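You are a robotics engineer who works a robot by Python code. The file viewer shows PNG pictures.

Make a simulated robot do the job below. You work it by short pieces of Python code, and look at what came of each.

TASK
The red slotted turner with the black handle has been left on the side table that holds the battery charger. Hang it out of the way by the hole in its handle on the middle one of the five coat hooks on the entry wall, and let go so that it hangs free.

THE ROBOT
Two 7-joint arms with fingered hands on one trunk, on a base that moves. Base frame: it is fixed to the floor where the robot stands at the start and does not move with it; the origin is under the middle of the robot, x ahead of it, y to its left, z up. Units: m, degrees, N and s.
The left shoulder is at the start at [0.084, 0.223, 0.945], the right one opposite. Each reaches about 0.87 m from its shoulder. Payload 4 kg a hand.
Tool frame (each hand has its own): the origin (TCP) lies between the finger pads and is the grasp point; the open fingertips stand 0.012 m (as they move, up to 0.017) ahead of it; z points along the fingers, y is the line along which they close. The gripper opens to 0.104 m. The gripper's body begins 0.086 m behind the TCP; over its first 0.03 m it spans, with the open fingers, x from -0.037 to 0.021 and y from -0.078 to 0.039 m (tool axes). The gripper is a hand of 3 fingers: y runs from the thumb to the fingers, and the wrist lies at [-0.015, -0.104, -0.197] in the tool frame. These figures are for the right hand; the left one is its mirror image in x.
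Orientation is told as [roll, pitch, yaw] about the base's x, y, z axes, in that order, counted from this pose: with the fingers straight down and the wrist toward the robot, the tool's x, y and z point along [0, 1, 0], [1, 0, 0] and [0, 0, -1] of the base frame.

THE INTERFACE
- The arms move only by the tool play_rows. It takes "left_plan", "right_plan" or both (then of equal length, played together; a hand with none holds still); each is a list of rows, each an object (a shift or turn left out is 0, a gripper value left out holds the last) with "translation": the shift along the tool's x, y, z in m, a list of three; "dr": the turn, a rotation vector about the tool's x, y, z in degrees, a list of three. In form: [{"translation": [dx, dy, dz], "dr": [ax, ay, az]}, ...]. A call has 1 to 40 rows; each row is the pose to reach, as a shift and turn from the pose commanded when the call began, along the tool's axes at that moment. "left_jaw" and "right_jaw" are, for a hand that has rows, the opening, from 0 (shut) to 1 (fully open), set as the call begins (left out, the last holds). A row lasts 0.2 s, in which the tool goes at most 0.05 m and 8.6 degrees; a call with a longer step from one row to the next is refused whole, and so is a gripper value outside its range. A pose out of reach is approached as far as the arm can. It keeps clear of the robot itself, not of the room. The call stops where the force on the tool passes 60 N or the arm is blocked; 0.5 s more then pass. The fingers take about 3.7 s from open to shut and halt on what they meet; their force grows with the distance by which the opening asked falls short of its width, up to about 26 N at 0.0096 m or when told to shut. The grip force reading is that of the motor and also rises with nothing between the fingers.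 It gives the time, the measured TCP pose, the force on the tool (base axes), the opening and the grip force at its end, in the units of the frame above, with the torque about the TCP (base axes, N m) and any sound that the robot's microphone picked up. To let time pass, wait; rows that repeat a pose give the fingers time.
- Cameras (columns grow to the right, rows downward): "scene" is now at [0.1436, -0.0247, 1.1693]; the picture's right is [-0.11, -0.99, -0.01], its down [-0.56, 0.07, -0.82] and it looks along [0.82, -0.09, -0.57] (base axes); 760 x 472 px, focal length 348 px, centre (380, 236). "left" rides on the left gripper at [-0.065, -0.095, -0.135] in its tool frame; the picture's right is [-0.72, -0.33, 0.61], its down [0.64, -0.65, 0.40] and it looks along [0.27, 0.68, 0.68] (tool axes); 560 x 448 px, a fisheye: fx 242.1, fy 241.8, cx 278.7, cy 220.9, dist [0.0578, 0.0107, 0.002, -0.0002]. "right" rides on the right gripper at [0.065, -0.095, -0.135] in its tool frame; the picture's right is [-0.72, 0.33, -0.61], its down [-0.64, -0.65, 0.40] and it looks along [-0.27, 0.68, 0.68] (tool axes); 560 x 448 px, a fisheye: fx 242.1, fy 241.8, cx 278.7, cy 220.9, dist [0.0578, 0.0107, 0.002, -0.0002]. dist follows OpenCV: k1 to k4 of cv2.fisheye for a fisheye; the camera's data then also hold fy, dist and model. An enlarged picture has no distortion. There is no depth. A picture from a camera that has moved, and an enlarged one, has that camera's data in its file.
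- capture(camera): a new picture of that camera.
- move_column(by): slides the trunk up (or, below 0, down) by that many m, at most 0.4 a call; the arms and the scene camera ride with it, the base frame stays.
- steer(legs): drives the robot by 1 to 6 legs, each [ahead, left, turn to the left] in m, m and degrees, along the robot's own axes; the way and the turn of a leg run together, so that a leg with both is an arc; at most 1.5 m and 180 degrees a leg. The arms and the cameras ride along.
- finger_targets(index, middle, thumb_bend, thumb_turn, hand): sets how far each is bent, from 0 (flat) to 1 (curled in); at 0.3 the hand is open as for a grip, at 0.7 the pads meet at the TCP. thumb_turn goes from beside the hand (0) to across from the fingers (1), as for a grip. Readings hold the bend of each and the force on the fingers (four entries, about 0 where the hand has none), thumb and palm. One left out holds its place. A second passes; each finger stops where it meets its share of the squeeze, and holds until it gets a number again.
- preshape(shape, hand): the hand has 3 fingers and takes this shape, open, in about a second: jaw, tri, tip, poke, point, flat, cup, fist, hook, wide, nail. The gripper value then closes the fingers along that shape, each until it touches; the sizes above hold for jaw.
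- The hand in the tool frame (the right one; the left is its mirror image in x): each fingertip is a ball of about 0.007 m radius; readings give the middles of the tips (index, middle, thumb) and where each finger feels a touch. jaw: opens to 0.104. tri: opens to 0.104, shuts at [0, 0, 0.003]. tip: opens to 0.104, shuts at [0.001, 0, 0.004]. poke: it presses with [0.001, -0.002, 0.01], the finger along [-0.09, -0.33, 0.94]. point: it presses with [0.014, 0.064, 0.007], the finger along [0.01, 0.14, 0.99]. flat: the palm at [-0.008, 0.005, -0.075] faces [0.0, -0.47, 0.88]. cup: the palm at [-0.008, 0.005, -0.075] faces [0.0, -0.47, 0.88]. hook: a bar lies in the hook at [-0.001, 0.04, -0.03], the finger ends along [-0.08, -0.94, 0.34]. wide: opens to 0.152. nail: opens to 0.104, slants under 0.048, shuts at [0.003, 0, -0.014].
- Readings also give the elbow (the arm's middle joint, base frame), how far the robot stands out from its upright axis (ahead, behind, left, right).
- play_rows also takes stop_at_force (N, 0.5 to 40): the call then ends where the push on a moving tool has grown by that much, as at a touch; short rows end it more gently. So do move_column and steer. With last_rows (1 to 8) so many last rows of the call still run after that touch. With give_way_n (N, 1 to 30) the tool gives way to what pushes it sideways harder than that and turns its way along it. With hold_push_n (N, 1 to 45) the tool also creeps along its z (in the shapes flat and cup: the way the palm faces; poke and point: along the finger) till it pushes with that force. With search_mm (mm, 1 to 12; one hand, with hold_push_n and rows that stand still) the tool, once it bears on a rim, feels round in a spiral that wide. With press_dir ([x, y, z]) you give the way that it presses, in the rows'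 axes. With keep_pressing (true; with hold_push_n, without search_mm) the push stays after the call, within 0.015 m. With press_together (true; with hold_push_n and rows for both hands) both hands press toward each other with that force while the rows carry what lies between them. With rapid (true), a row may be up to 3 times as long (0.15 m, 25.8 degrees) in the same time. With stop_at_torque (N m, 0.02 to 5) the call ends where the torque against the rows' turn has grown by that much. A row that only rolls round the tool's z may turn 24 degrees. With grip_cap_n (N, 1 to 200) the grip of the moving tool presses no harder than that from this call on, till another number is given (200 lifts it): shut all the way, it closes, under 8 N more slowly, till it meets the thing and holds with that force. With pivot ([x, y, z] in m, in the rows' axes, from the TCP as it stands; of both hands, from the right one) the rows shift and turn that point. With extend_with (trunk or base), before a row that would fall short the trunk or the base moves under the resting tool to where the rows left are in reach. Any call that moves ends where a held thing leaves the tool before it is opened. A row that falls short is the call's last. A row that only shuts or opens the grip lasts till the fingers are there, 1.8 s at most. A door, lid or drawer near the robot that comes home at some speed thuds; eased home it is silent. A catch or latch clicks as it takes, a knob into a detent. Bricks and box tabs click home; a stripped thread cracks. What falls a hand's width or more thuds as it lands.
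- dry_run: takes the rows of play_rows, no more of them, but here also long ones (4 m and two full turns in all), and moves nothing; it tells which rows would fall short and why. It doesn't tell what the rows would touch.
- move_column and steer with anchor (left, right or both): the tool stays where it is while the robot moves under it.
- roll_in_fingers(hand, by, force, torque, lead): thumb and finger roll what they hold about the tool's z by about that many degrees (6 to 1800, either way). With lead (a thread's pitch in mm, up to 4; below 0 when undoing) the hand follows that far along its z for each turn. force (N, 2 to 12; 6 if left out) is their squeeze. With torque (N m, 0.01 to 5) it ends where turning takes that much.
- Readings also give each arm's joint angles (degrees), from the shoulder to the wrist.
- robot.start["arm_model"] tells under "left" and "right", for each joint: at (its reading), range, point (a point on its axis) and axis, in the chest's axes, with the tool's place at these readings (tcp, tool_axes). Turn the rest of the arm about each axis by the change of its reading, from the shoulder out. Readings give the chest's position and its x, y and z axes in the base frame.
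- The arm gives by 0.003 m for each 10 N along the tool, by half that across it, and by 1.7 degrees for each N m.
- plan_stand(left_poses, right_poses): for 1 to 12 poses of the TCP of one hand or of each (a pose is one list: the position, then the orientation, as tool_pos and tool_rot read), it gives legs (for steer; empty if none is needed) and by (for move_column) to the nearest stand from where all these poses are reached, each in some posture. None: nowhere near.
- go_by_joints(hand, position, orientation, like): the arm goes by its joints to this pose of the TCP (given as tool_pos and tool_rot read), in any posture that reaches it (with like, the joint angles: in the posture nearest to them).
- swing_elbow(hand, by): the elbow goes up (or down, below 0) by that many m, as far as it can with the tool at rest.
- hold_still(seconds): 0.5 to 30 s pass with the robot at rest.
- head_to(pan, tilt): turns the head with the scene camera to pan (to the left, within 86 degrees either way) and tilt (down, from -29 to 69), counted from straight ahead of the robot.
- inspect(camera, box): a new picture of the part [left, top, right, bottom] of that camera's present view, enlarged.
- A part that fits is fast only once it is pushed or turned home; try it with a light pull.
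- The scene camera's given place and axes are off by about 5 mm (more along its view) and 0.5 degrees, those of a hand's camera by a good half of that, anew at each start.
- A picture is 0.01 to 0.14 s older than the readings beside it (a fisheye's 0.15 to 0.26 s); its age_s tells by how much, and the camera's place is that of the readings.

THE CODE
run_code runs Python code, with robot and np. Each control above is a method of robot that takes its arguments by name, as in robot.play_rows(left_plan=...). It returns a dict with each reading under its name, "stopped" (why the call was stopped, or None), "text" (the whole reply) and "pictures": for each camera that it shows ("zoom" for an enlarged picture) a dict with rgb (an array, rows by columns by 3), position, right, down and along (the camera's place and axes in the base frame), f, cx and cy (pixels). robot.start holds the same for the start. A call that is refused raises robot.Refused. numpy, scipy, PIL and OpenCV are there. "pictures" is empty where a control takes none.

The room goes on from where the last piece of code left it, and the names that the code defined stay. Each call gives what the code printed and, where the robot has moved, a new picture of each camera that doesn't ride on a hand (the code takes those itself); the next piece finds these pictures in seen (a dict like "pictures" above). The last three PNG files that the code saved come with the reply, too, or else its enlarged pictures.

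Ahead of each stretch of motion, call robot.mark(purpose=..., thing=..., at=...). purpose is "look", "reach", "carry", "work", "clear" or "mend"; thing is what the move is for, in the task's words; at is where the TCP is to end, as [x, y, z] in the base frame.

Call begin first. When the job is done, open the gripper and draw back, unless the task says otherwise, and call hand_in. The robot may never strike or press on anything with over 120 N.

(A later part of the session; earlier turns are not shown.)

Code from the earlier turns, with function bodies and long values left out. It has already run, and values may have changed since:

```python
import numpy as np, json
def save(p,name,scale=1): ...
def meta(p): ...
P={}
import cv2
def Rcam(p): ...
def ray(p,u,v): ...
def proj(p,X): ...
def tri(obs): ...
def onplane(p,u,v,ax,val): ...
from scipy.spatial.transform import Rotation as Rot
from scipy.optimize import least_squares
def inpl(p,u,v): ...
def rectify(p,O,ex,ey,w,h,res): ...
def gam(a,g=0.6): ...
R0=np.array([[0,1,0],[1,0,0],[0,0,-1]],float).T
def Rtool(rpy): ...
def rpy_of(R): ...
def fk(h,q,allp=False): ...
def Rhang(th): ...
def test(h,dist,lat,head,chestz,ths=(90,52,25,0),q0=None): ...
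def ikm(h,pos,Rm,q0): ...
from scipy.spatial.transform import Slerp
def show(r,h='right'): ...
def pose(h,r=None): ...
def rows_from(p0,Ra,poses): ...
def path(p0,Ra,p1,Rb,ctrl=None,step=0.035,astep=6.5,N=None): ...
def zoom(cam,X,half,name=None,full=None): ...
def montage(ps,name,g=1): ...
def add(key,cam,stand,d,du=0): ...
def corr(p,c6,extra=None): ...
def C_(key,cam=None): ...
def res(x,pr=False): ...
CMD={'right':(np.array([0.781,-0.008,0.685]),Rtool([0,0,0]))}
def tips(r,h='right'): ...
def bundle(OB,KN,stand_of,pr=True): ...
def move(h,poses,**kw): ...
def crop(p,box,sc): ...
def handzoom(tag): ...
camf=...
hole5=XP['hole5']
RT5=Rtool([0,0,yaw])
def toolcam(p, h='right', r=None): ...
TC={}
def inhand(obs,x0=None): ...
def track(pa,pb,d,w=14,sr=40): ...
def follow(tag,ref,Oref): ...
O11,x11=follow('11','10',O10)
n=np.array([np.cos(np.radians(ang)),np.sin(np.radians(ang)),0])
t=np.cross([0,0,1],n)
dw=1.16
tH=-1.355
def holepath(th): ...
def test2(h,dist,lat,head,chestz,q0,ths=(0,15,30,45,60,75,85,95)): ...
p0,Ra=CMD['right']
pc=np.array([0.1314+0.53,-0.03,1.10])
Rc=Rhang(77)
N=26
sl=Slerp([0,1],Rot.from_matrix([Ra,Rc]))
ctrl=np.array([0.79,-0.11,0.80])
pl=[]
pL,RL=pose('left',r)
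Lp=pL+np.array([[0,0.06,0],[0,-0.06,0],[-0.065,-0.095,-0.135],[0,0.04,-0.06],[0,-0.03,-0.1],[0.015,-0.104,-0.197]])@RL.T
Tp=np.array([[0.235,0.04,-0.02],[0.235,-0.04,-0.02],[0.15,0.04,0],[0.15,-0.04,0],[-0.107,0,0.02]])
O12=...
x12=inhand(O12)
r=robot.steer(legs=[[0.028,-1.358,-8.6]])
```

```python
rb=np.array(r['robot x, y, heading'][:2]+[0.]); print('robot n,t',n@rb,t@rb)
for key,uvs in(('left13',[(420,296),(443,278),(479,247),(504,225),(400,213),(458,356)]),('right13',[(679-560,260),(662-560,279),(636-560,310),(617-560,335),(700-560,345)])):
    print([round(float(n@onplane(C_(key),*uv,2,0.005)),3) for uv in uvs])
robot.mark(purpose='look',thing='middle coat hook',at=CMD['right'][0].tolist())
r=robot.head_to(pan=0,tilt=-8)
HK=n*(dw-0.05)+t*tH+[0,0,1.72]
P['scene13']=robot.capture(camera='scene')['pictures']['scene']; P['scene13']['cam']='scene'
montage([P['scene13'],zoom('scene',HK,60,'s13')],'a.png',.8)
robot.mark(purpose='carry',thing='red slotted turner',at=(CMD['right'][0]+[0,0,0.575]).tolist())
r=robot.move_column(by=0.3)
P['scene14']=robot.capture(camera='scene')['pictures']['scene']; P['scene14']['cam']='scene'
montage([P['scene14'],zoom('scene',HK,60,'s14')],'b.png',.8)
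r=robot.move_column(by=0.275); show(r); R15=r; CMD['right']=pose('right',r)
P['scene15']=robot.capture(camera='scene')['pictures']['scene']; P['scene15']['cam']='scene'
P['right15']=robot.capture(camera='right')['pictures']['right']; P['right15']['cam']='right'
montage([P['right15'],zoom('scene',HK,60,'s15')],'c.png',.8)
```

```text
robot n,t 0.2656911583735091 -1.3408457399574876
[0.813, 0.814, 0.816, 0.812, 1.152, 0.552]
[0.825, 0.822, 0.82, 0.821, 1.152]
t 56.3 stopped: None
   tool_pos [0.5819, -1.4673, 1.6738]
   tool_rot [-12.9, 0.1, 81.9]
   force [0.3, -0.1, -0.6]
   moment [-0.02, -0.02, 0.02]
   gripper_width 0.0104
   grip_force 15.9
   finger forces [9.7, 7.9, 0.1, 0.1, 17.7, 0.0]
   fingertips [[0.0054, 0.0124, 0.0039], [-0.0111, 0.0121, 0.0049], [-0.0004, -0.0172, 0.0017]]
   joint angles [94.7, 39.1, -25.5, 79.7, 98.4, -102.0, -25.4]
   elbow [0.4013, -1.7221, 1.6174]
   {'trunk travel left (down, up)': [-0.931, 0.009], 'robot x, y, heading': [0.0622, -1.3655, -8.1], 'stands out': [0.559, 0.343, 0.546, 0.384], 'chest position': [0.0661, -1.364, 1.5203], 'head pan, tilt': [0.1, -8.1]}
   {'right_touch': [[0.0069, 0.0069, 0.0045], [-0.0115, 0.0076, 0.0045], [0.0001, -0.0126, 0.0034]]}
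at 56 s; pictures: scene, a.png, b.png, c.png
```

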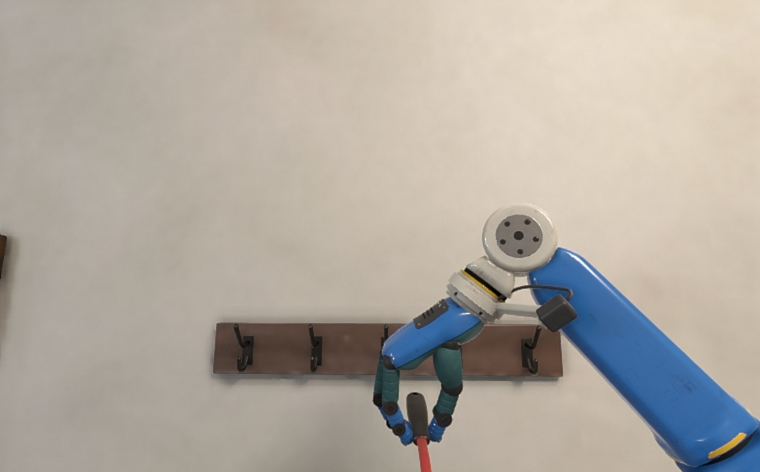

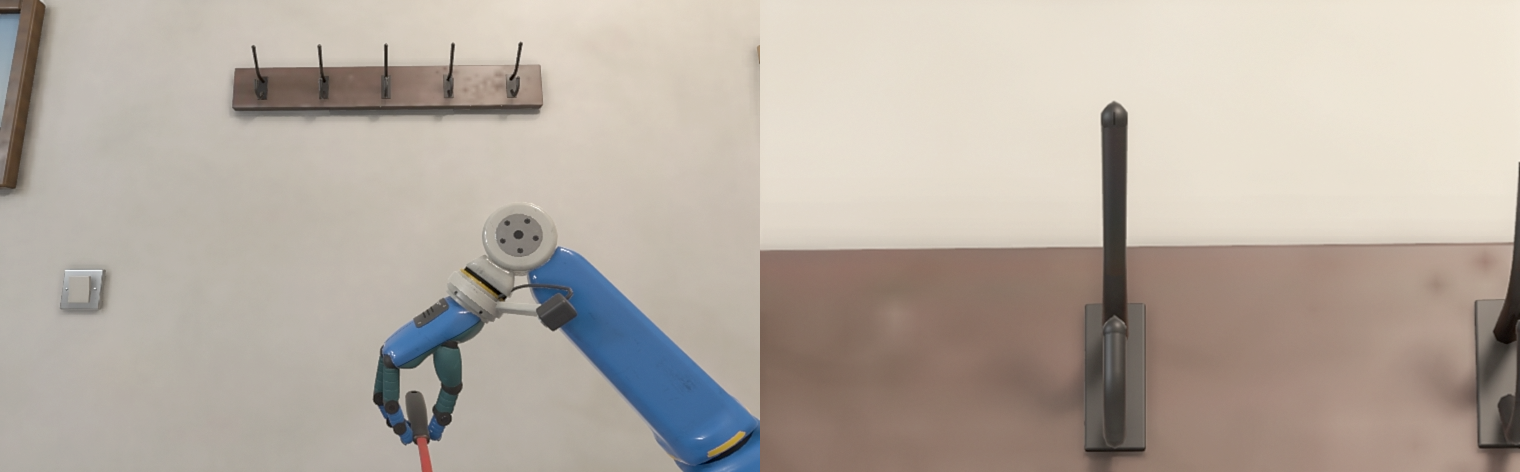

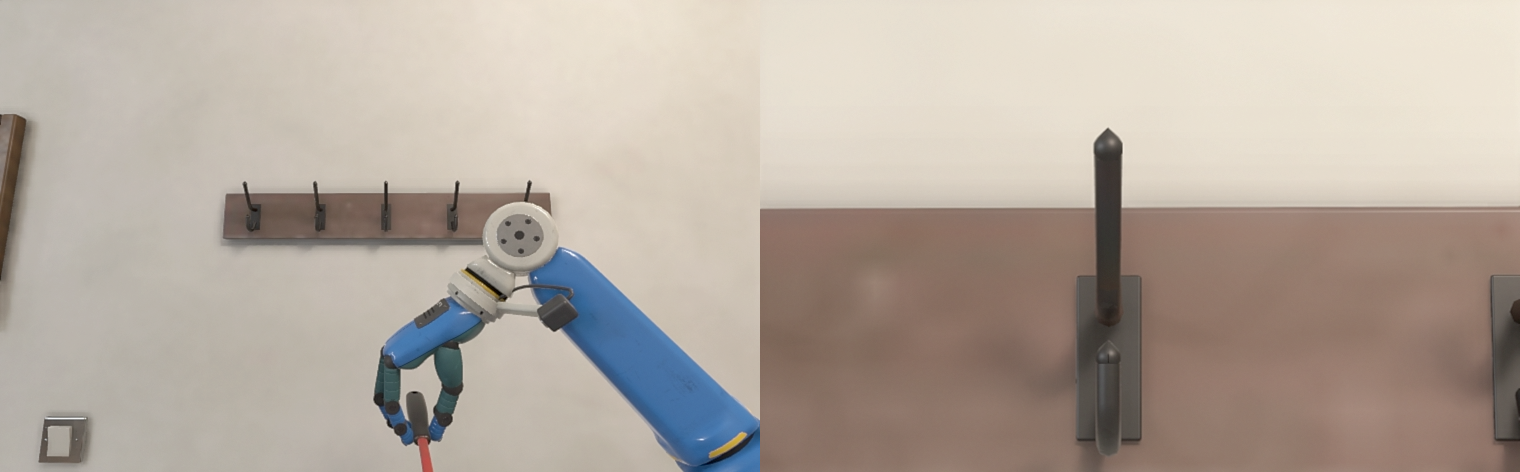

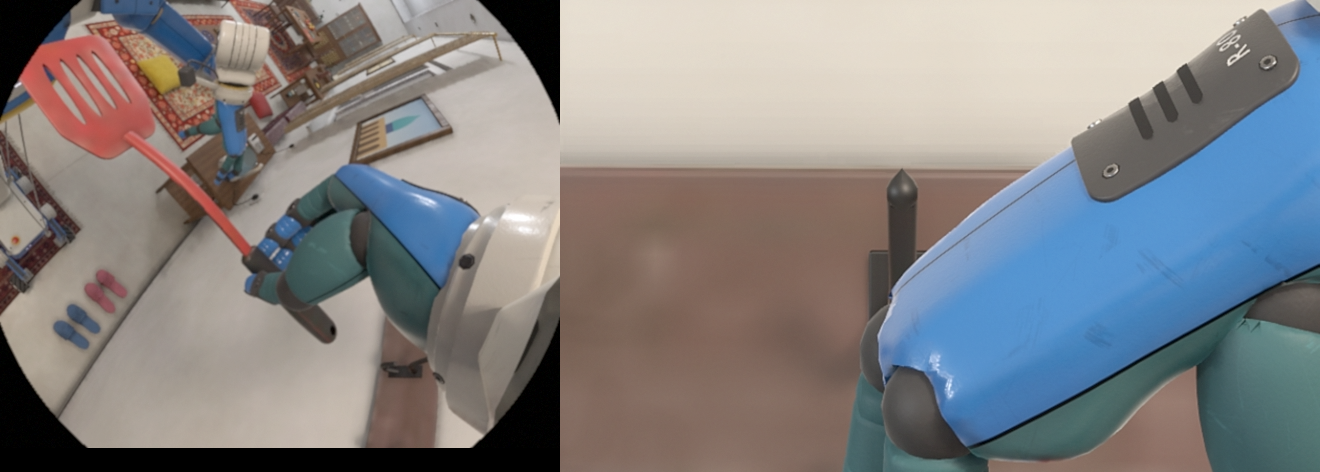

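```python
s13,s14,s15=C_('s13'),C_('s14'),C_('s15')
def nt(X): X=np.array(X); return np.array([n@X,t@X,X[2]])
U,e=tri([(s13,354.5,100),(s14,348,127),(s15,342.5,168)]); print('upper tip',nt(U),e)
J,e=tri([(s13,354.5,316),(s14,348.5,340)]); print('J tip',nt(J),e)
print('plate TL',nt(tri([(s13,325,304),(s14,316,276),(s15,309,251)])[0]),'plate BL',nt(tri([(s13,325,449),(s14,316,440)])[0]))
f13,f14,f15=C_('scene13'),C_('scene14'),C_('scene15')
A=tri([(f13,253.5,44.5),(f14,245,181),(f15,236,323)])[0]; B=tri([(f13,520,42),(f14,530,180)])[0]; print(nt(A),nt(B))
a_=onplane(f13,253.5,44.5,2,U[2]); b_=onplane(f13,520,42,2,U[2]); print(nt(a_),nt(b_))
im1=rectify(s14,J+[0,0,-0.005],-t,[0,0,-1],0.05,0.07,0.0001)
Rr=Rot.from_rotvec(x11[:3]).as_matrix(); q=toolcam(P['r13n'])
im2=rectify(q,x11[3:],Rr[:,1],Rr[:,0],0.05,0.07,0.0001)
im3=rectify(camf('r5','right',5),hole5,RT5[:,1],RT5[:,0],0.05,0.07,0.0001)
ims=[gam(i,.7) for i in(im1,im2,im3)]
for im in ims:
    for i in range(0,700,50): cv2.line(im,(i,0),(i,12),(255,255,0),1); cv2.line(im,(0,i),(12,i),(255,255,0),1)
montage(ims,'a.png')
```

```text
upper tip [ 1.0538 -1.3288  1.7566] [0.0006, 0.0004, 0.0007]
J tip [ 1.0763 -1.3288  1.6931] [0.0003, 0.0003]
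plate TL [ 1.1176 -1.3184  1.7247] plate BL [ 1.1158 -1.3184  1.6676]
[ 1.0562 -1.0489  1.7555] [ 1.0514 -1.6085  1.756 ]
[ 1.0566 -1.0475  1.7566] [ 1.0525 -1.608   1.7566]
at 56 s; pictures: a.png
```

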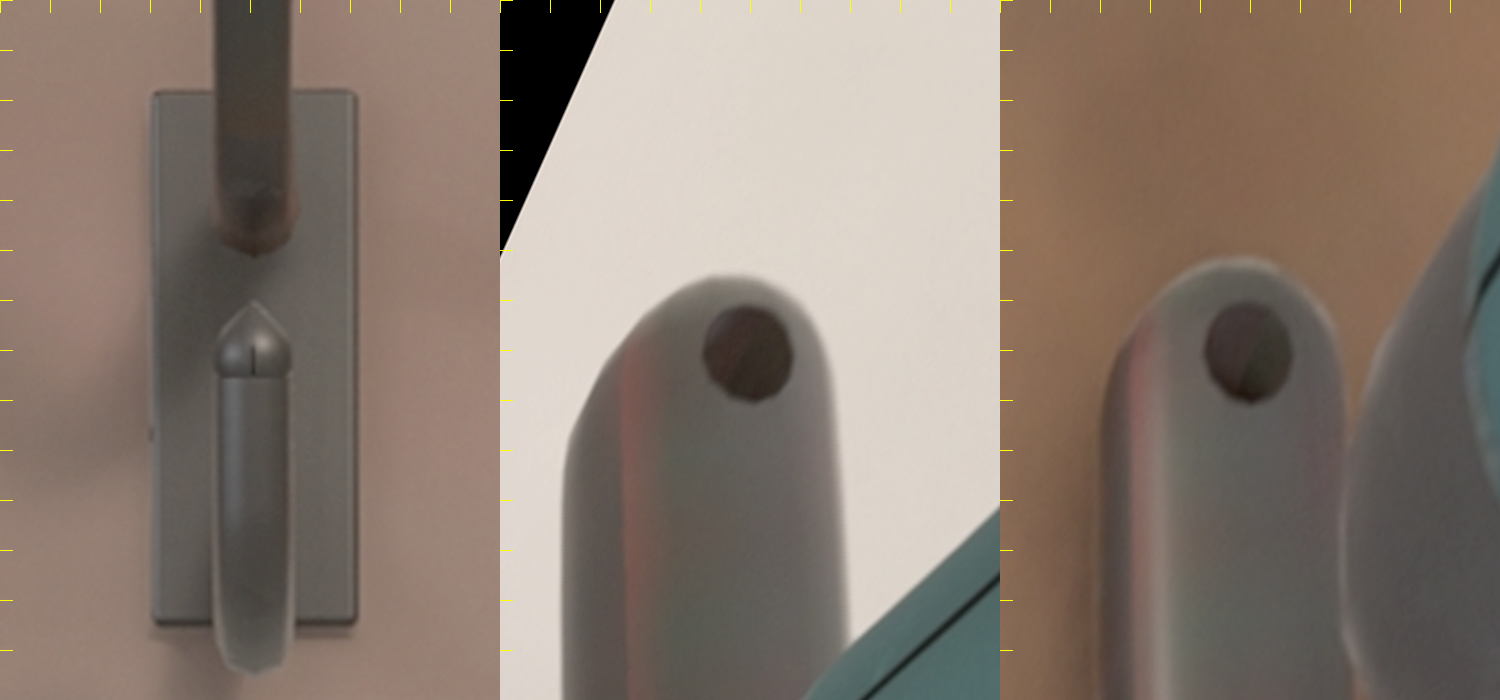

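```python
robot.mark(purpose='carry',thing='red slotted turner',at=(CMD['right'][0]+0.14*n).tolist())
robot.head_to(pan=0,tilt=16)
r=robot.steer(legs=[[0.14,0,0]]); show(r); R16=r; CMD['right']=pose('right',r); CMD['left']=pose('left',r)
RW=Rot.from_euler('z',-9.0,degrees=True).as_matrix()
def W2B(x): return J+RW@np.array(x,float)
def B2W(X): return (np.array(X,float)-J)@RW
Cc=np.array(r['chest position']); Rch=np.array(r['chest axes']).T
print('chest in W',B2W(Cc))
body=np.array([[0,0.074,0.005],[0,-0.068,0.005],[0.028,0.05,-0.06],[0.037,-0.03,-0.1],[0.07,-0.104,-0.197],[0.06,-0.07,-0.15]])
for pch,psi,camW in((15,-62,(-0.2,0.30,-0.005)),(30,-62,(-0.2,0.30,-0.005)),(30,-68,(-0.18,0.31,-0.005)),(40,-68,(-0.18,0.31,-0.005))):
    RLv=RW@Rot.from_euler('yz',[-pch,psi],degrees=True).as_matrix()@R0
    pLv=W2B(camW)-RLv@TC['left'][0]
    q,e=ikm('left',Rch.T@(pLv-Cc),Rch.T@RLv,np.array(r['left_joint angles']))
    f=dict(P['left13']); f['position']=W2B(camW); f['right'],f['down'],f['along']=TC['left'][1]@RLv.T
    print(pch,psi,'q',q.round(),e.round(2),'px',proj(f,[J,W2B([0.02,0,-0.12]),W2B([-0.1,0,0])]).round().tolist()); print(B2W(pLv+body@RLv.T).round(3).tolist())
    plL=path(*CMD['left'],pLv,RLv,N=16)
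    print(robot.dry_run(left_plan=rows_from(*CMD['left'],plL))['text'][:200])
```

```text
t 59.6 stopped: None
   tool_pos [0.7213, -1.4901, 1.6722]
   tool_rot [-12.6, 0.2, 81.8]
   force [0.0, -1.0, -1.1]
   moment [0.01, -0.07, 0.0]
   gripper_width 0.0104
   grip_force 15.9
   finger forces [9.9, 8.2, 0.0, 0.0, 18.4, 0.0]
   fingertips [[0.0076, 0.011, 0.0039], [-0.0111, 0.0121, 0.0049], [-0.0004, -0.0172, 0.0017]]
   joint angles [95.2, 39.9, -24.7, 82.6, 99.4, -102.6, -22.7]
   elbow [0.531, -1.7462, 1.6203]
   {'trunk travel left (down, up)': [-0.93, 0.01], 'robot x, y, heading': [0.1966, -1.3844, -8.4], 'stands out': [0.563, 0.334, 0.548, 0.388], 'chest position': [0.2207, -1.3858, 1.5158], 'head pan, tilt': [0.1, 16.1]}
   {'right_touch': [[0.0076, 0.0067, 0.0029], [-0.0107, 0.0086, 0.004], [-0.0006, -0.0121, 0.0036]]}
chest in W [-0.6508 -0.0129 -0.1773]
15 -62 q [ 69.  68. -22.  89. 111. -83. -21.] 0.0 px [[218.0, 100.0], [268.0, 161.0], [267.0, 50.0]]
[[-0.05, 0.153, -0.097], [-0.115, 0.274, -0.133], [-0.044, 0.202, -0.04], [-0.078, 0.283, -0.022], [-0.094, 0.384, 0.052], [-0.082, 0.339, 0.016]]
every row is in reach
left fingertips at the last pose, as now bent (base frame): [[0.821, -1.301, 1.595], [0.838, -1.296, 1.595], [0.79, -1.192, 1.566]]
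30 -62 q [ 62.  56.  -4.  90. 103. -81. -19.] 0.0 px [[265.0, 145.0], [311.0, 207.0], [313.0, 99.0]]
[[-0.042, 0.138, -0.042], [-0.1, 0.247, -0.113], [-0.043, 0.198, 0.003], [-0.077, 0.281, -0.003], [-0.1, 0.396, 0.044], [-0.084, 0.345, 0.021]]
every row is in reach
left fingertips at the last pose, as now bent (base frame): [[0.827, -1.318, 1.646], [0.843, -1.314, 1.646], [0.8, -1.22, 1.588]]
30 -68 q [ 65.  57.  -9.  83. 110. -82. -27.] 0.0 px [[258.0, 152.0], [304.0, 215.0], [307.0, 105.0]]
[[-0.04, 0.133, -0.042], [-0.086, 0.247, -0.113], [-0.034, 0.192, 0.003], [-0.059, 0.279, -0.003], [-0.071, 0.395, 0.044], [-0.06, 0.343, 0.021]]
every row is in reach
left fingertips at the last pose, as now bent (base frame): [[0.83, -1.323, 1.646], [0.846, -1.32, 1.646], [0.813, -1.222, 1.588]]
40 -68 q [ 63.  49.   2.  84. 105. -81. -26.] 0.0 px [[287.0, 183.0], [330.0, 247.0], [336.0, 137.0]]
[[-0.039, 0.13, -0.003], [-0.08, 0.231, -0.095], [-0.036, 0.196, 0.031], [-0.06, 0.28, 0.01], [-0.074, 0.403, 0.037], [-0.062, 0.347, 0.023]]
every row is in reach
left fingertips at the last pose, as now bent (base frame): [[0.83, -1.327, 1.682], [0.847, -1.324, 1.682], [0.816, -1.238, 1.607]]
at 60 s; pictures: scene
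```

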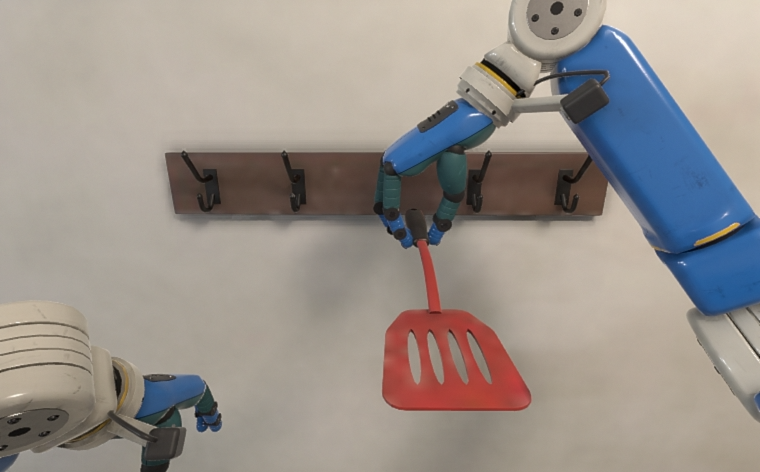

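```python
RMH=Rot.from_euler('y',2.0,degrees=True).as_matrix(); pMH=RMH@[0,0,0.0062]
def set_inhand(x):
    global RTH,pTH
    Rm=Rot.from_rotvec(x[:3]).as_matrix(); RTH=Rm@RMH; pTH=x[3:]+Rm@pMH
set_inhand(np.r_[np.radians([2.3,6.2,1.3]),-0.0945,-0.001,0.0124])
def tool_for(holeW,th):
    R=RW@Rhang(th)@RTH.T; return W2B(holeW)-R@pTH,R
RLv=RW@Rot.from_euler('yz',[-17,-68],degrees=True).as_matrix()@R0; pLv=W2B((-0.18,0.31,-0.005))-RLv@TC['left'][0]
tg=tool_for([-0.036,0,0.004],87); print(tg[0],rpy_of(tg[1]))
plL=path(*CMD['left'],pLv,RLv,N=15); plR=path(*CMD['right'],*tg,N=15)
robot.mark(purpose='carry',thing='red slotted turner',at=tg[0].tolist())
r=robot.play_rows(left_plan=rows_from(*CMD['left'],plL),right_plan=rows_from(*CMD['right'],plR)); show(r); R17=r
CMD['right']=tg; CMD['left']=(pLv,RLv); print(r['left_tool_pos'],r['left_force'])
def views(tag,XW=(-0.005,0,0),hl=47,hs=40):
    X=W2B(XW); a=zoom('left',X,hl,'l'+tag); b=zoom('scene',X,hs,'s'+tag); hz=handzoom(tag)
    p=robot.inspect(camera='right',box=[290,290,384,384])['pictures']['zoom']; p['cam']='right'; P['r'+tag]=p
    montage([a,p],'a.png',.7); montage([b],'b.png',.7); montage(hz,'c.png',.75)
views('17')
```

```text
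[ 0.7354 -1.4557  1.6971] [-11.2305  -2.0926  82.6111]
t 63.8 stopped: None
   tool_pos [0.7284, -1.4567, 1.6981]
   tool_rot [-11.4, -1.9, 82.8]
   force [0.5, -0.5, -0.9]
   moment [-0.02, -0.04, 0.01]
   gripper_width 0.0104
   grip_force 16.1
   finger forces [9.0, 8.0, 0.0, 0.0, 17.2, 0.0]
   fingertips [[0.0065, 0.0121, 0.0041], [-0.0119, 0.0126, 0.0047], [-0.0004, -0.0172, 0.0017]]
   joint angles [100.1, 35.3, -25.6, 74.3, 98.8, -101.8, -24.0]
   elbow [0.5401, -1.7149, 1.6443]
   {"left joints allow a turn about the tool's z of": [50.0, -200.0], "right joints allow a turn about the tool's z of": [180.0, -40.0], 'trunk travel left (down, up)': [-0.93, 0.01], 'robot x, y, heading': [0.1964, -1.3843, -8.4], 'stands out': [0.643, 0.334, 0.504, 0.355], 'chest position': [0.2154, -1.3853, 1.5181], 'head pan, tilt': [0.1, 16.1]}
   {'right_touch': [[0.0061, 0.0067, 0.0034], [-0.0118, 0.0088, 0.0043], [-0.0005, -0.0113, 0.0031]], "right joints allow a turn about the tool's z of": [180.0, -40.0]}
[0.8197, -1.2514, 1.5879] [-0.3, 0.3, -0.3]
at 64 s; pictures: scene, a.png, b.png, c.png
```

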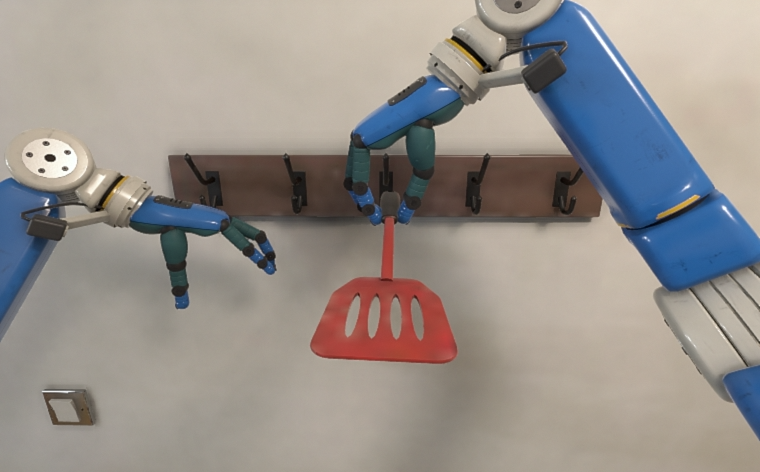

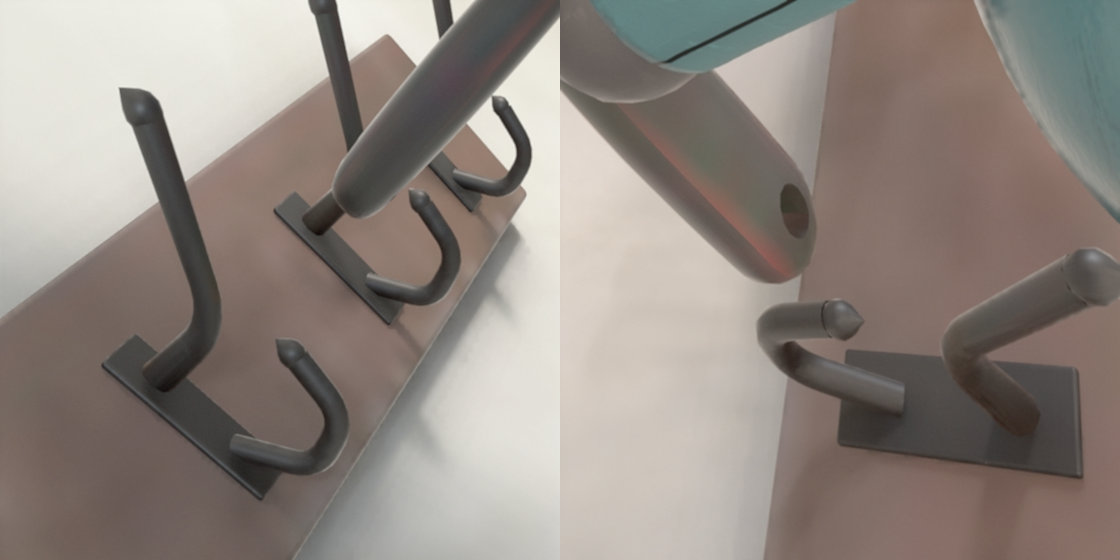

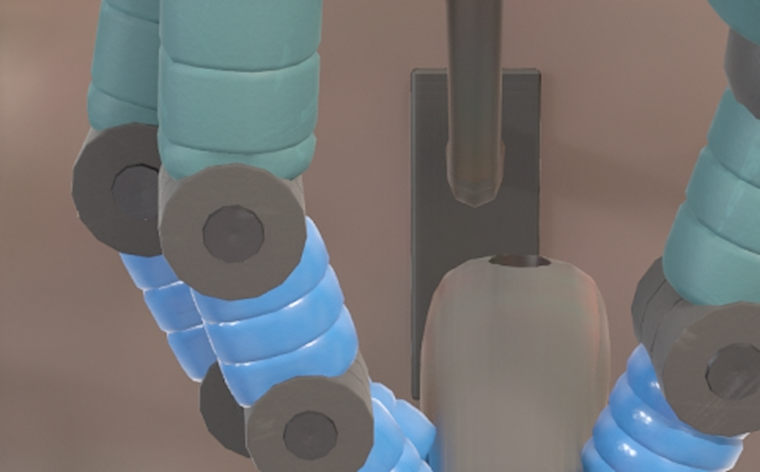

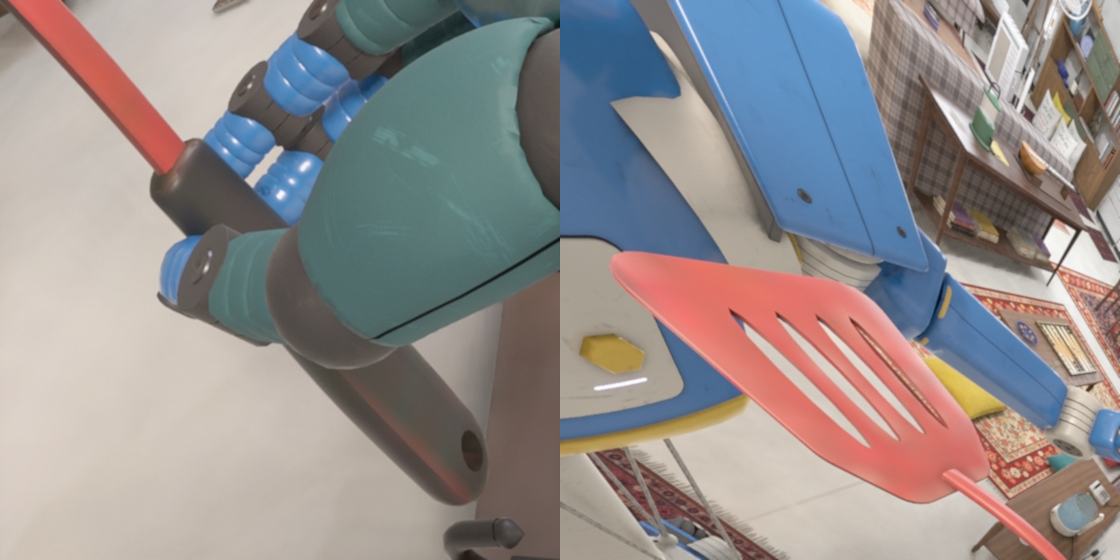

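```python
L,Rr_,S=C_('l17'),C_('r17'),C_('s17')
Jn,e=tri([(L,276,338),(Rr_,304,320)]); print('J',B2W(Jn),e)
Jb,e=tri([(L,290,352),(Rr_,279,319)]); print('Jball',B2W(Jb),e)
Ub,e=tri([(L,140,106),(Rr_,530,277)]); print('Uball',B2W(Ub),e)
for k,o in dict(TL=[(L,103,365),(Rr_,518,368),(S,412,70)],TR=[(L,135,335),(Rr_,522,475),(S,540,70)],BL=[(L,263,498),(Rr_,286,351),(S,412,398)]).items():
    X,e=tri(o); print(k,B2W(X),e)
X,e=tri([(Rr_,235,210.5),(S,520,260.5)]); print('hole',B2W(X),e)
p,R=pose('right',R17); print('hole by grip',B2W(p+R@x12[3:]))
print('cams',B2W(L['position']),B2W(Rr_['position']),B2W(S['position']))
def grid(im,res,w,h,step=0.005):
    im=im.copy(); H,W=im.shape[:2]
    for i in range(-20,21):
        u=int(round((i*step+w/2)/res)); v=int(round((i*step+h/2)/res)); col=(255,255,0) if i==0 else (0,200,255)
        if 0<=u<W: im[::3,u]=col
        if 0<=v<H: im[v,::3]=col
    return im
ims=[grid(gam(rectify(p_,Jn,RW[:,0],[0,0,-1],0.11,0.11,0.00015),.7),0.00015,0.11,0.11,0.01) for p_ in(L,Rr_)]
montage(ims,'a.png')
```

```text
J [0.0092 0.0006 0.0007] [0.0003, 0.0003]
Jball [ 0.0092  0.0006 -0.0048] [0.0007, 0.0007]
Uball [-0.0138  0.0004  0.057 ] [0.001, 0.001]
TL [0.0503 0.0114 0.0321] [0.001, 0.0003, 0.0012]
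TR [ 0.0503 -0.0102  0.0321] [0.0008, 0.0006, 0.0013]
BL [ 0.0494  0.011  -0.0243] [0.0004, 0.0005, 0.0008]
hole [-0.0495 -0.0066  0.0158] [0.0005, 0.0005]
hole by grip [-0.0434 -0.0031  0.0112]
cams [-0.1878  0.3064 -0.0052] [-0.2269 -0.1058  0.1237] [-0.5186 -0.001   0.0886]
at 64 s; pictures: a.png
```

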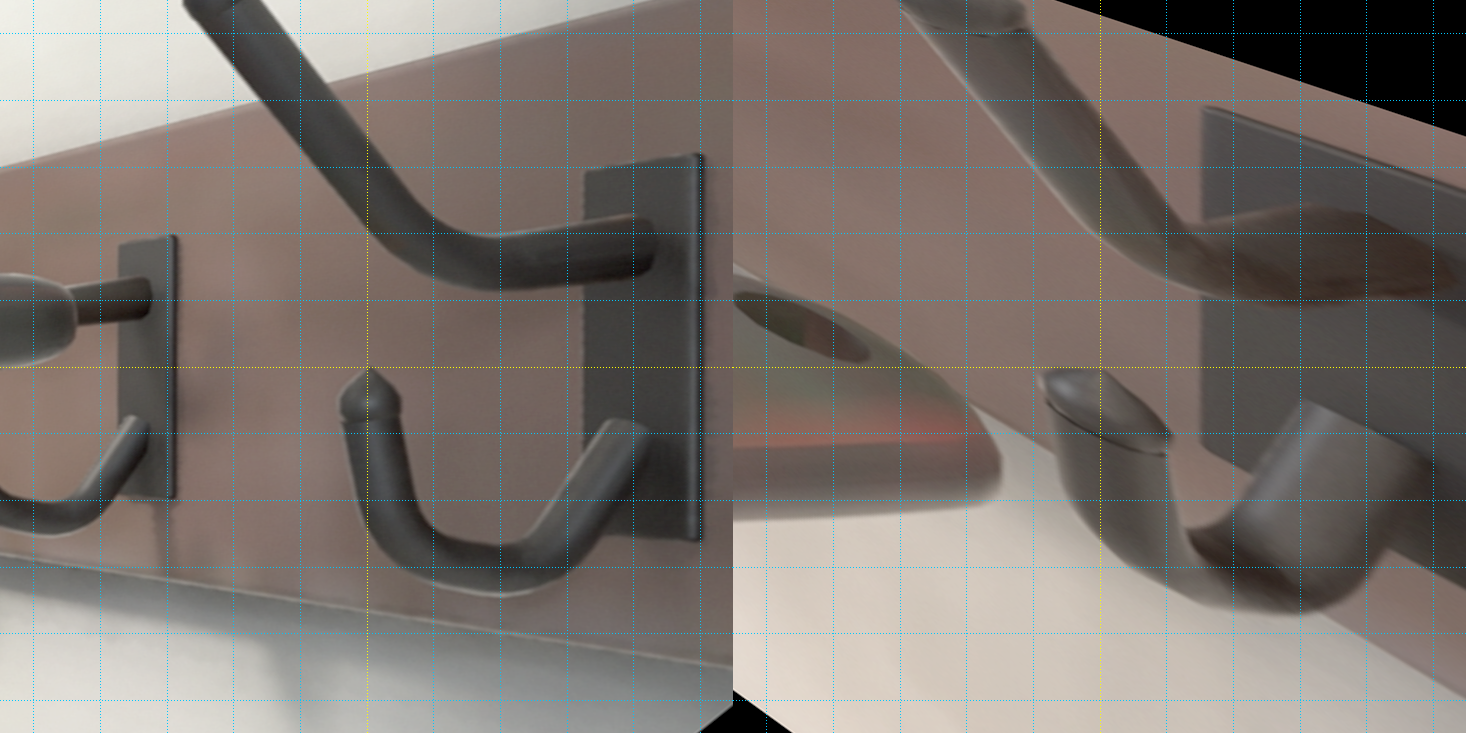

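```python
views('18')
def shift(pa,pb,u,v,w=25,sr=25):
    A=np.asarray(pa['rgb']).astype(np.float32);B=np.asarray(pb['rgb']).astype(np.float32); u=int(u);v=int(v)
    T=A[v-w:v+w+1,u-w:u+w+1]; x0,y0=max(0,u-w-sr),max(0,v-w-sr); S_=B[y0:v+w+sr+1,x0:u+w+sr+1]
    m=cv2.matchTemplate(S_,T,cv2.TM_CCOEFF_NORMED); j,i=np.unravel_index(m.argmax(),m.shape); sub=lambda a,b,c:0.5*(a-c)/(a-2*b+c)
    di=sub(*m[j,i-1:i+2]) if 0<i<m.shape[1]-1 else 0; dj=sub(*m[j-1:j+2,i]) if 0<j<m.shape[0]-1 else 0
    return np.array([x0+i+di+w-u,y0+j+dj+w-v,m.max()],float)
for k,uv in(('l',(290,352)),('l',(350,195)),('r',(279,319)),('r',(235,210)),('s',(476,185)),('s',(520,262))): print(k,uv,shift(P[k+'17'],P[k+'18'],*uv,w=38))
for k in'lrs': print(meta(P[k+'17']),meta(P[k+'18']))
p=zoom('left',W2B([-0.1,0,0]),70,'l18w'); montage([grid(gam(rectify(C_(p),Jn+RW@[-0.07,-0.004,0],RW[:,0],[0,0,-1],0.26,0.1,0.0002),.7),0.0002,0.26,0.1,0.01)],'c.png')
```

```text
l (290, 352) [-0.0028 -0.0016  0.9984]
l (350, 195) [0.0036 0.0015 0.9992]
r (279, 319) [0.0014 0.0023 0.9979]
r (235, 210) [-0.0012 -0.0132  0.9984]
s (476, 185) [ 0.0063 -0.0104  0.9868]
s (520, 262) [ 0.0019 -0.0016  0.9987]
{'position': [0.7268, -1.141, 1.689], 'right': [-0.7279, -0.0319, -0.6849], 'down': [0.5108, 0.6413, -0.5726], 'along': [0.4575, -0.7666, -0.4506], 'f': 1100.6, 'cx': 619.9, 'cy': 828.1, 'age_s': 0.236, 'cam': 'left'} {'position': [0.7268, -1.141, 1.689], 'right': [-0.7279, -0.0319, -0.6849], 'down': [0.5108, 0.6413, -0.5726], 'along': [0.4575, -0.7666, -0.4506], 'f': 1100.6, 'cx': 619.9, 'cy': 828.1, 'age_s': 0.236, 'cam': 'left'}
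{'position': [0.6245, -1.5443, 1.8142], 'right': [0.6144, 0.2255, 0.7561], 'down': [0.623, -0.7266, -0.2895], 'along': [0.4842, 0.6489, -0.5869], 'f': 1063.2, 'cx': -26.3, 'cy': -311.0, 'age_s': 0.221, 'cam': 'right'} {'position': [0.6245, -1.5443, 1.8142], 'right': [0.6144, 0.2255, 0.7561], 'down': [0.623, -0.7266, -0.2895], 'along': [0.4842, 0.6489, -0.5869], 'f': 1063.2, 'cx': -26.3, 'cy': -311.0, 'age_s': 0.221, 'cam': 'right'}
{'position': [0.3639, -1.407, 1.7741], 'right': [-0.1439, -0.9896, 0.0009], 'down': [-0.2874, 0.0409, -0.9569], 'along': [0.947, -0.1379, -0.2903], 'f': 3290.0, 'cx': 417.8, 'cy': 679.7, 'age_s': 0.015, 'cam': 'scene'} {'position': [0.3639, -1.407, 1.7741], 'right': [-0.1439, -0.9896, 0.0009], 'down': [-0.2874, 0.0409, -0.9569], 'along': [0.947, -0.1379, -0.2903], 'f': 3290.0, 'cx': 417.8, 'cy': 679.7, 'age_s': 0.015, 'cam': 'scene'}
at 64 s; pictures: a.png, b.png, c.png
```

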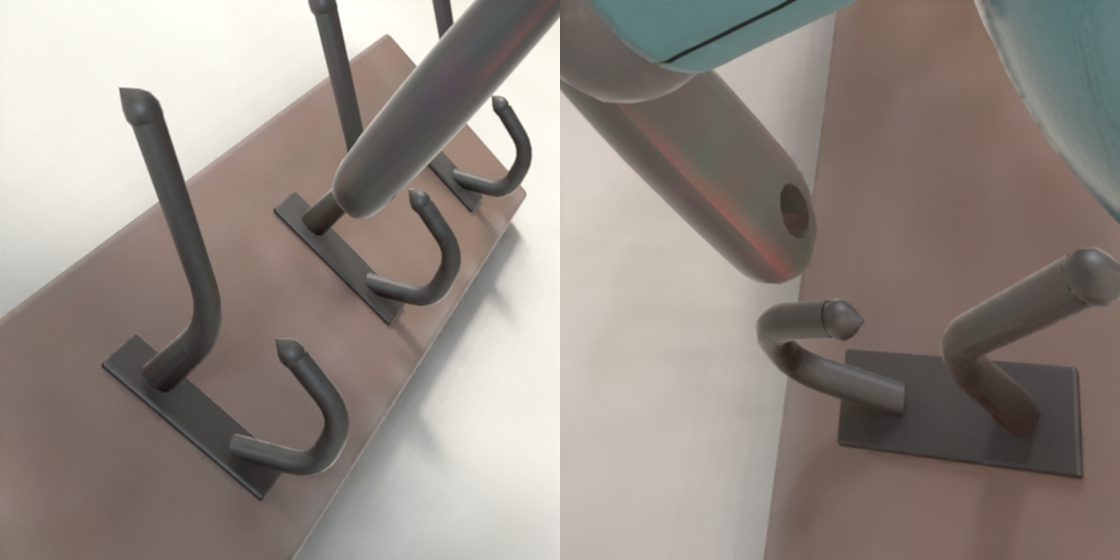

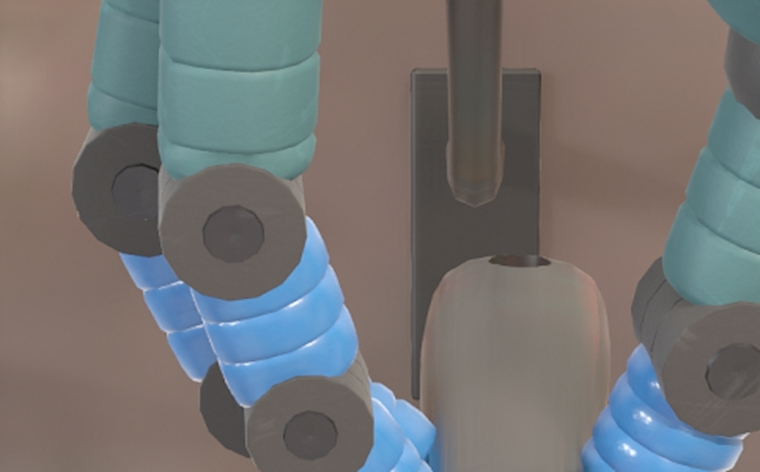

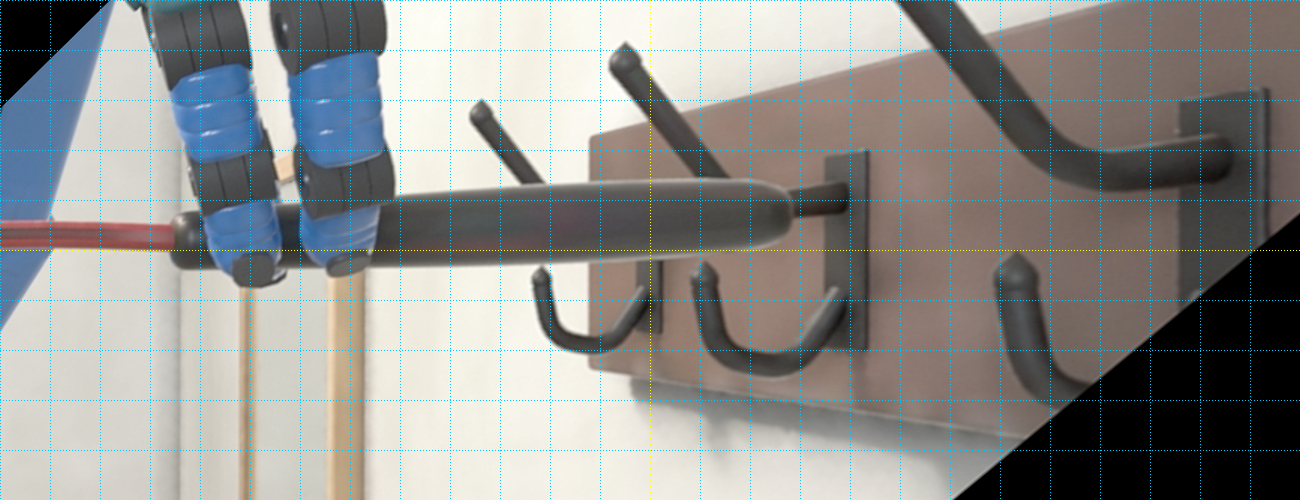

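```python
J=Jn.copy()
def moveH(cur,wps,**kw):
    p0,Ra=tool_for(np.array(cur[:3])/1000,cur[3])
    poses=[tool_for(np.array(w[:3])/1000,w[3]) for w in wps]
    r=robot.play_rows(right_plan=rows_from(p0,Ra,poses),**kw); show(r); CMD['right']=pose('right',r); return r
def lin(a,b,N,ease=True):
    a=np.array(a,float);b=np.array(b,float); u=np.arange(1,N+1)/N
    if ease: u=0.4*u+0.6*(3*u*u-2*u**3)
    return [a+(b-a)*x for x in u]
cur=[-55.5,-6.3,7.2,87.2]; tgt=[-18,0,7.5,84]
robot.mark(purpose='carry',thing='red slotted turner',at=tool_for(np.array(tgt[:3])/1000,tgt[3])[0].tolist())
r=moveH(cur,lin(cur,tgt,8)); R19=r
views('19',XW=(-0.003,0,0))
```

```text
t 65.8 stopped: None
   tool_pos [0.7643, -1.4572, 1.6946]
   tool_rot [-14.8, -2.0, 82.8]
   force [-0.4, 0.5, -1.5]
   moment [-0.04, -0.06, 0.0]
   gripper_width 0.0104
   grip_force 15.5
   finger forces [9.1, 8.0, 0.0, 0.0, 17.1, 0.0]
   fingertips [[0.0065, 0.0121, 0.0041], [-0.0119, 0.0126, 0.0047], [-0.0004, -0.0172, 0.0017]]
   joint angles [100.8, 33.8, -27.1, 68.7, 95.0, -99.4, -31.1]
   elbow [0.5389, -1.7067, 1.644]
   {"right joints allow a turn about the tool's z of": [180.0, -30.0], 'trunk travel left (down, up)': [-0.93, 0.01], 'robot x, y, heading': [0.1964, -1.3843, -8.3], 'stands out': [0.643, 0.334, 0.504, 0.346], 'chest position': [0.2157, -1.3851, 1.5181], 'head pan, tilt': [0.1, 16.1]}
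   {'right_touch': [[0.006, 0.0069, 0.0035], [-0.011, 0.0081, 0.0056], [-0.0013, -0.0118, 0.0029]], "right joints allow a turn about the tool's z of": [180.0, -30.0]}
at 66 s; pictures: scene, a.png, b.png, c.png
```

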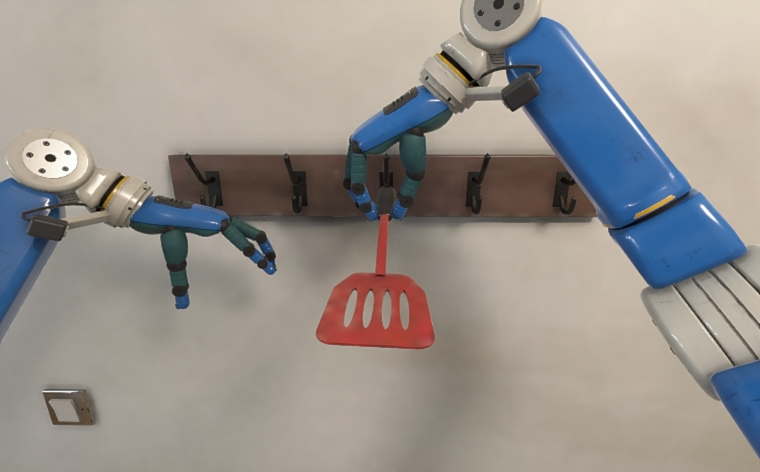

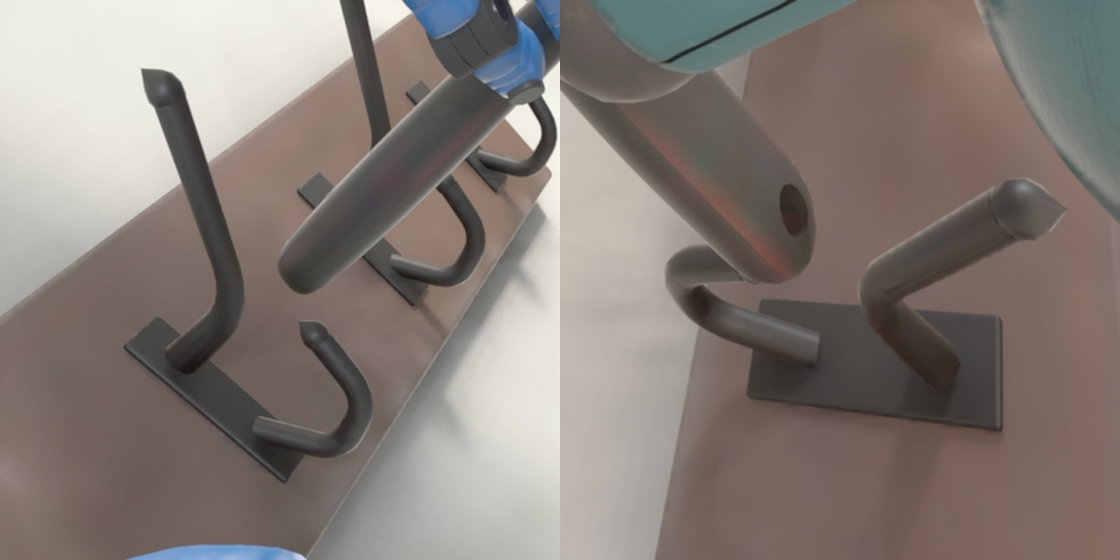

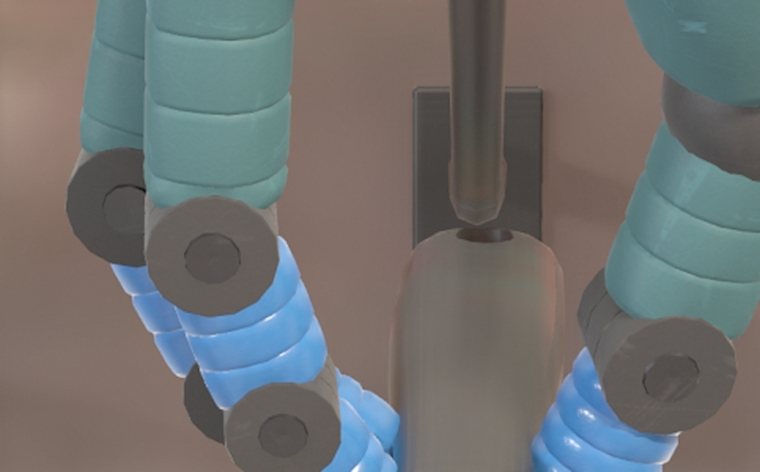

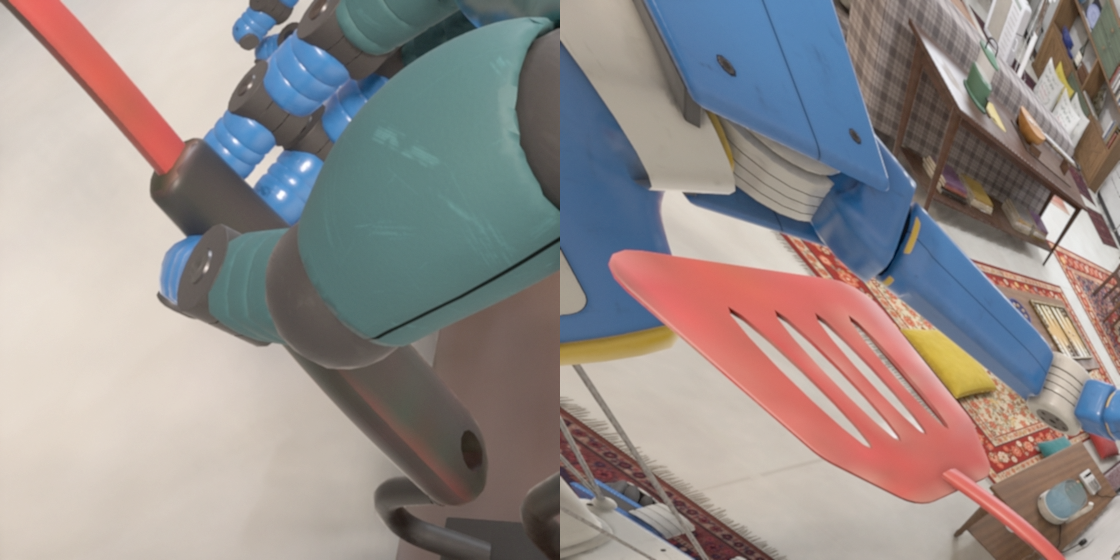

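```python
HO=[] # local hook observations
def addh(key,d):
    for k,uv in d.items(): HO.append((k,key,np.array(uv,float)))
addh('l17',dict(J=(276,338),U=(119,87),TL=(103,365),TR=(135,335),BL=(263,498)))
addh('r17',dict(J=(304,320),TL=(518,368),TR=(522,475),BL=(286,351),BR=(278,444),h17=(235,210.5)))
addh('s17',dict(TL=(412,71),TR=(540,71),h17=(520,260.5)))
addh('l19',dict(J=(299,320),U=(141,68),TL=(125,347),TR=(158,317),BL=(286,481)))
addh('r19',dict(U=(507,209),TL=(440,316),TR=(442,429),BL=(201,299),BR=(187,396),h19=(234.5,210)))
addh('s19',dict(TL=(414,89),TR=(542,89),h19=(484.5,235.5)))
sU=zoom('scene',W2B([-0.02,0,0.045]),40,'s19u'); save(sU,'b.png')
nm=sorted({o[0] for o in HO}); keys=sorted({o[1] for o in HO})
X0=np.array([tri([(C_(o[1]),*o[2]) for o in HO if o[0]==k])[0] for k in nm])
def camx(x,key): return corr(C_(key),x[:6*len(keys)].reshape(-1,6)[keys.index(key)])
def res(x):
    X=dict(zip(nm,x[6*len(keys):].reshape(-1,3))); cs={k:camx(x,k) for k in keys}; Wd={k:B2W(v) for k,v in X.items()}
    out=[proj(cs[key],X[k])-uv for k,key,uv in HO]
    out.append((x[:6*len(keys)].reshape(-1,6)/[.003,.003,.003,.0015,.0015,.002]).ravel())
    out.append(np.array([Wd['J'][1]-(Wd['TL'][1]+Wd['TR'][1]+Wd['BL'][1]+Wd['BR'][1])/4,Wd['U'][1]-Wd['J'][1]])/0.0003)
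    return np.concatenate(out)
so=least_squares(res,np.r_[np.zeros(6*len(keys)),X0.ravel()],x_scale=0.01); XH=dict(zip(nm,so.x[6*len(keys):].reshape(-1,3)))
print(np.sqrt(np.mean(so.fun[:2*len(HO)]**2)))
HW={k:(v-XH['J'])@RW*1000 for k,v in XH.items()}
for k in HW: print(k,HW[k].round(1))
def side(key,cx=-0.005,cz=-0.005,w=0.09,h=0.07,res_=0.0001,y=0):
    return grid(gam(rectify(C_(key),W2B([cx,y,cz]),RW[:,0],[0,0,-1],w,h,res_),.7),res_,w,h,0.005)
montage([side('l19',0,0)],'a.png')
O19={'r19n':dict(hole=(470.5,450),nF=(186,143),nN=(162,174)),'r19b':dict(s1L=(289,315),s1R=(387,427),s4L=(168,309),s4R=(311,448),sJ=(385,473))}
x19=inhand(O19)
```

```text
0.5260350393300615
BL [ 40.5  10.4 -25.4]
BR [ 41.8 -10.5 -26. ]
J [0. 0. 0.]
TL [41.1 10.9 30.7]
TR [ 41.  -10.7  30.8]
U [-22.9   0.1  62.9]
h17 [-56.9  -6.7  13.6]
h19 [-23.4  -1.4  14.7]
rot [0.4698 6.3116 2.49  ] hole [-0.0942 -0.0032  0.0124] rms 1.1852443913526471
at 66 s; pictures: b.png, a.png
```

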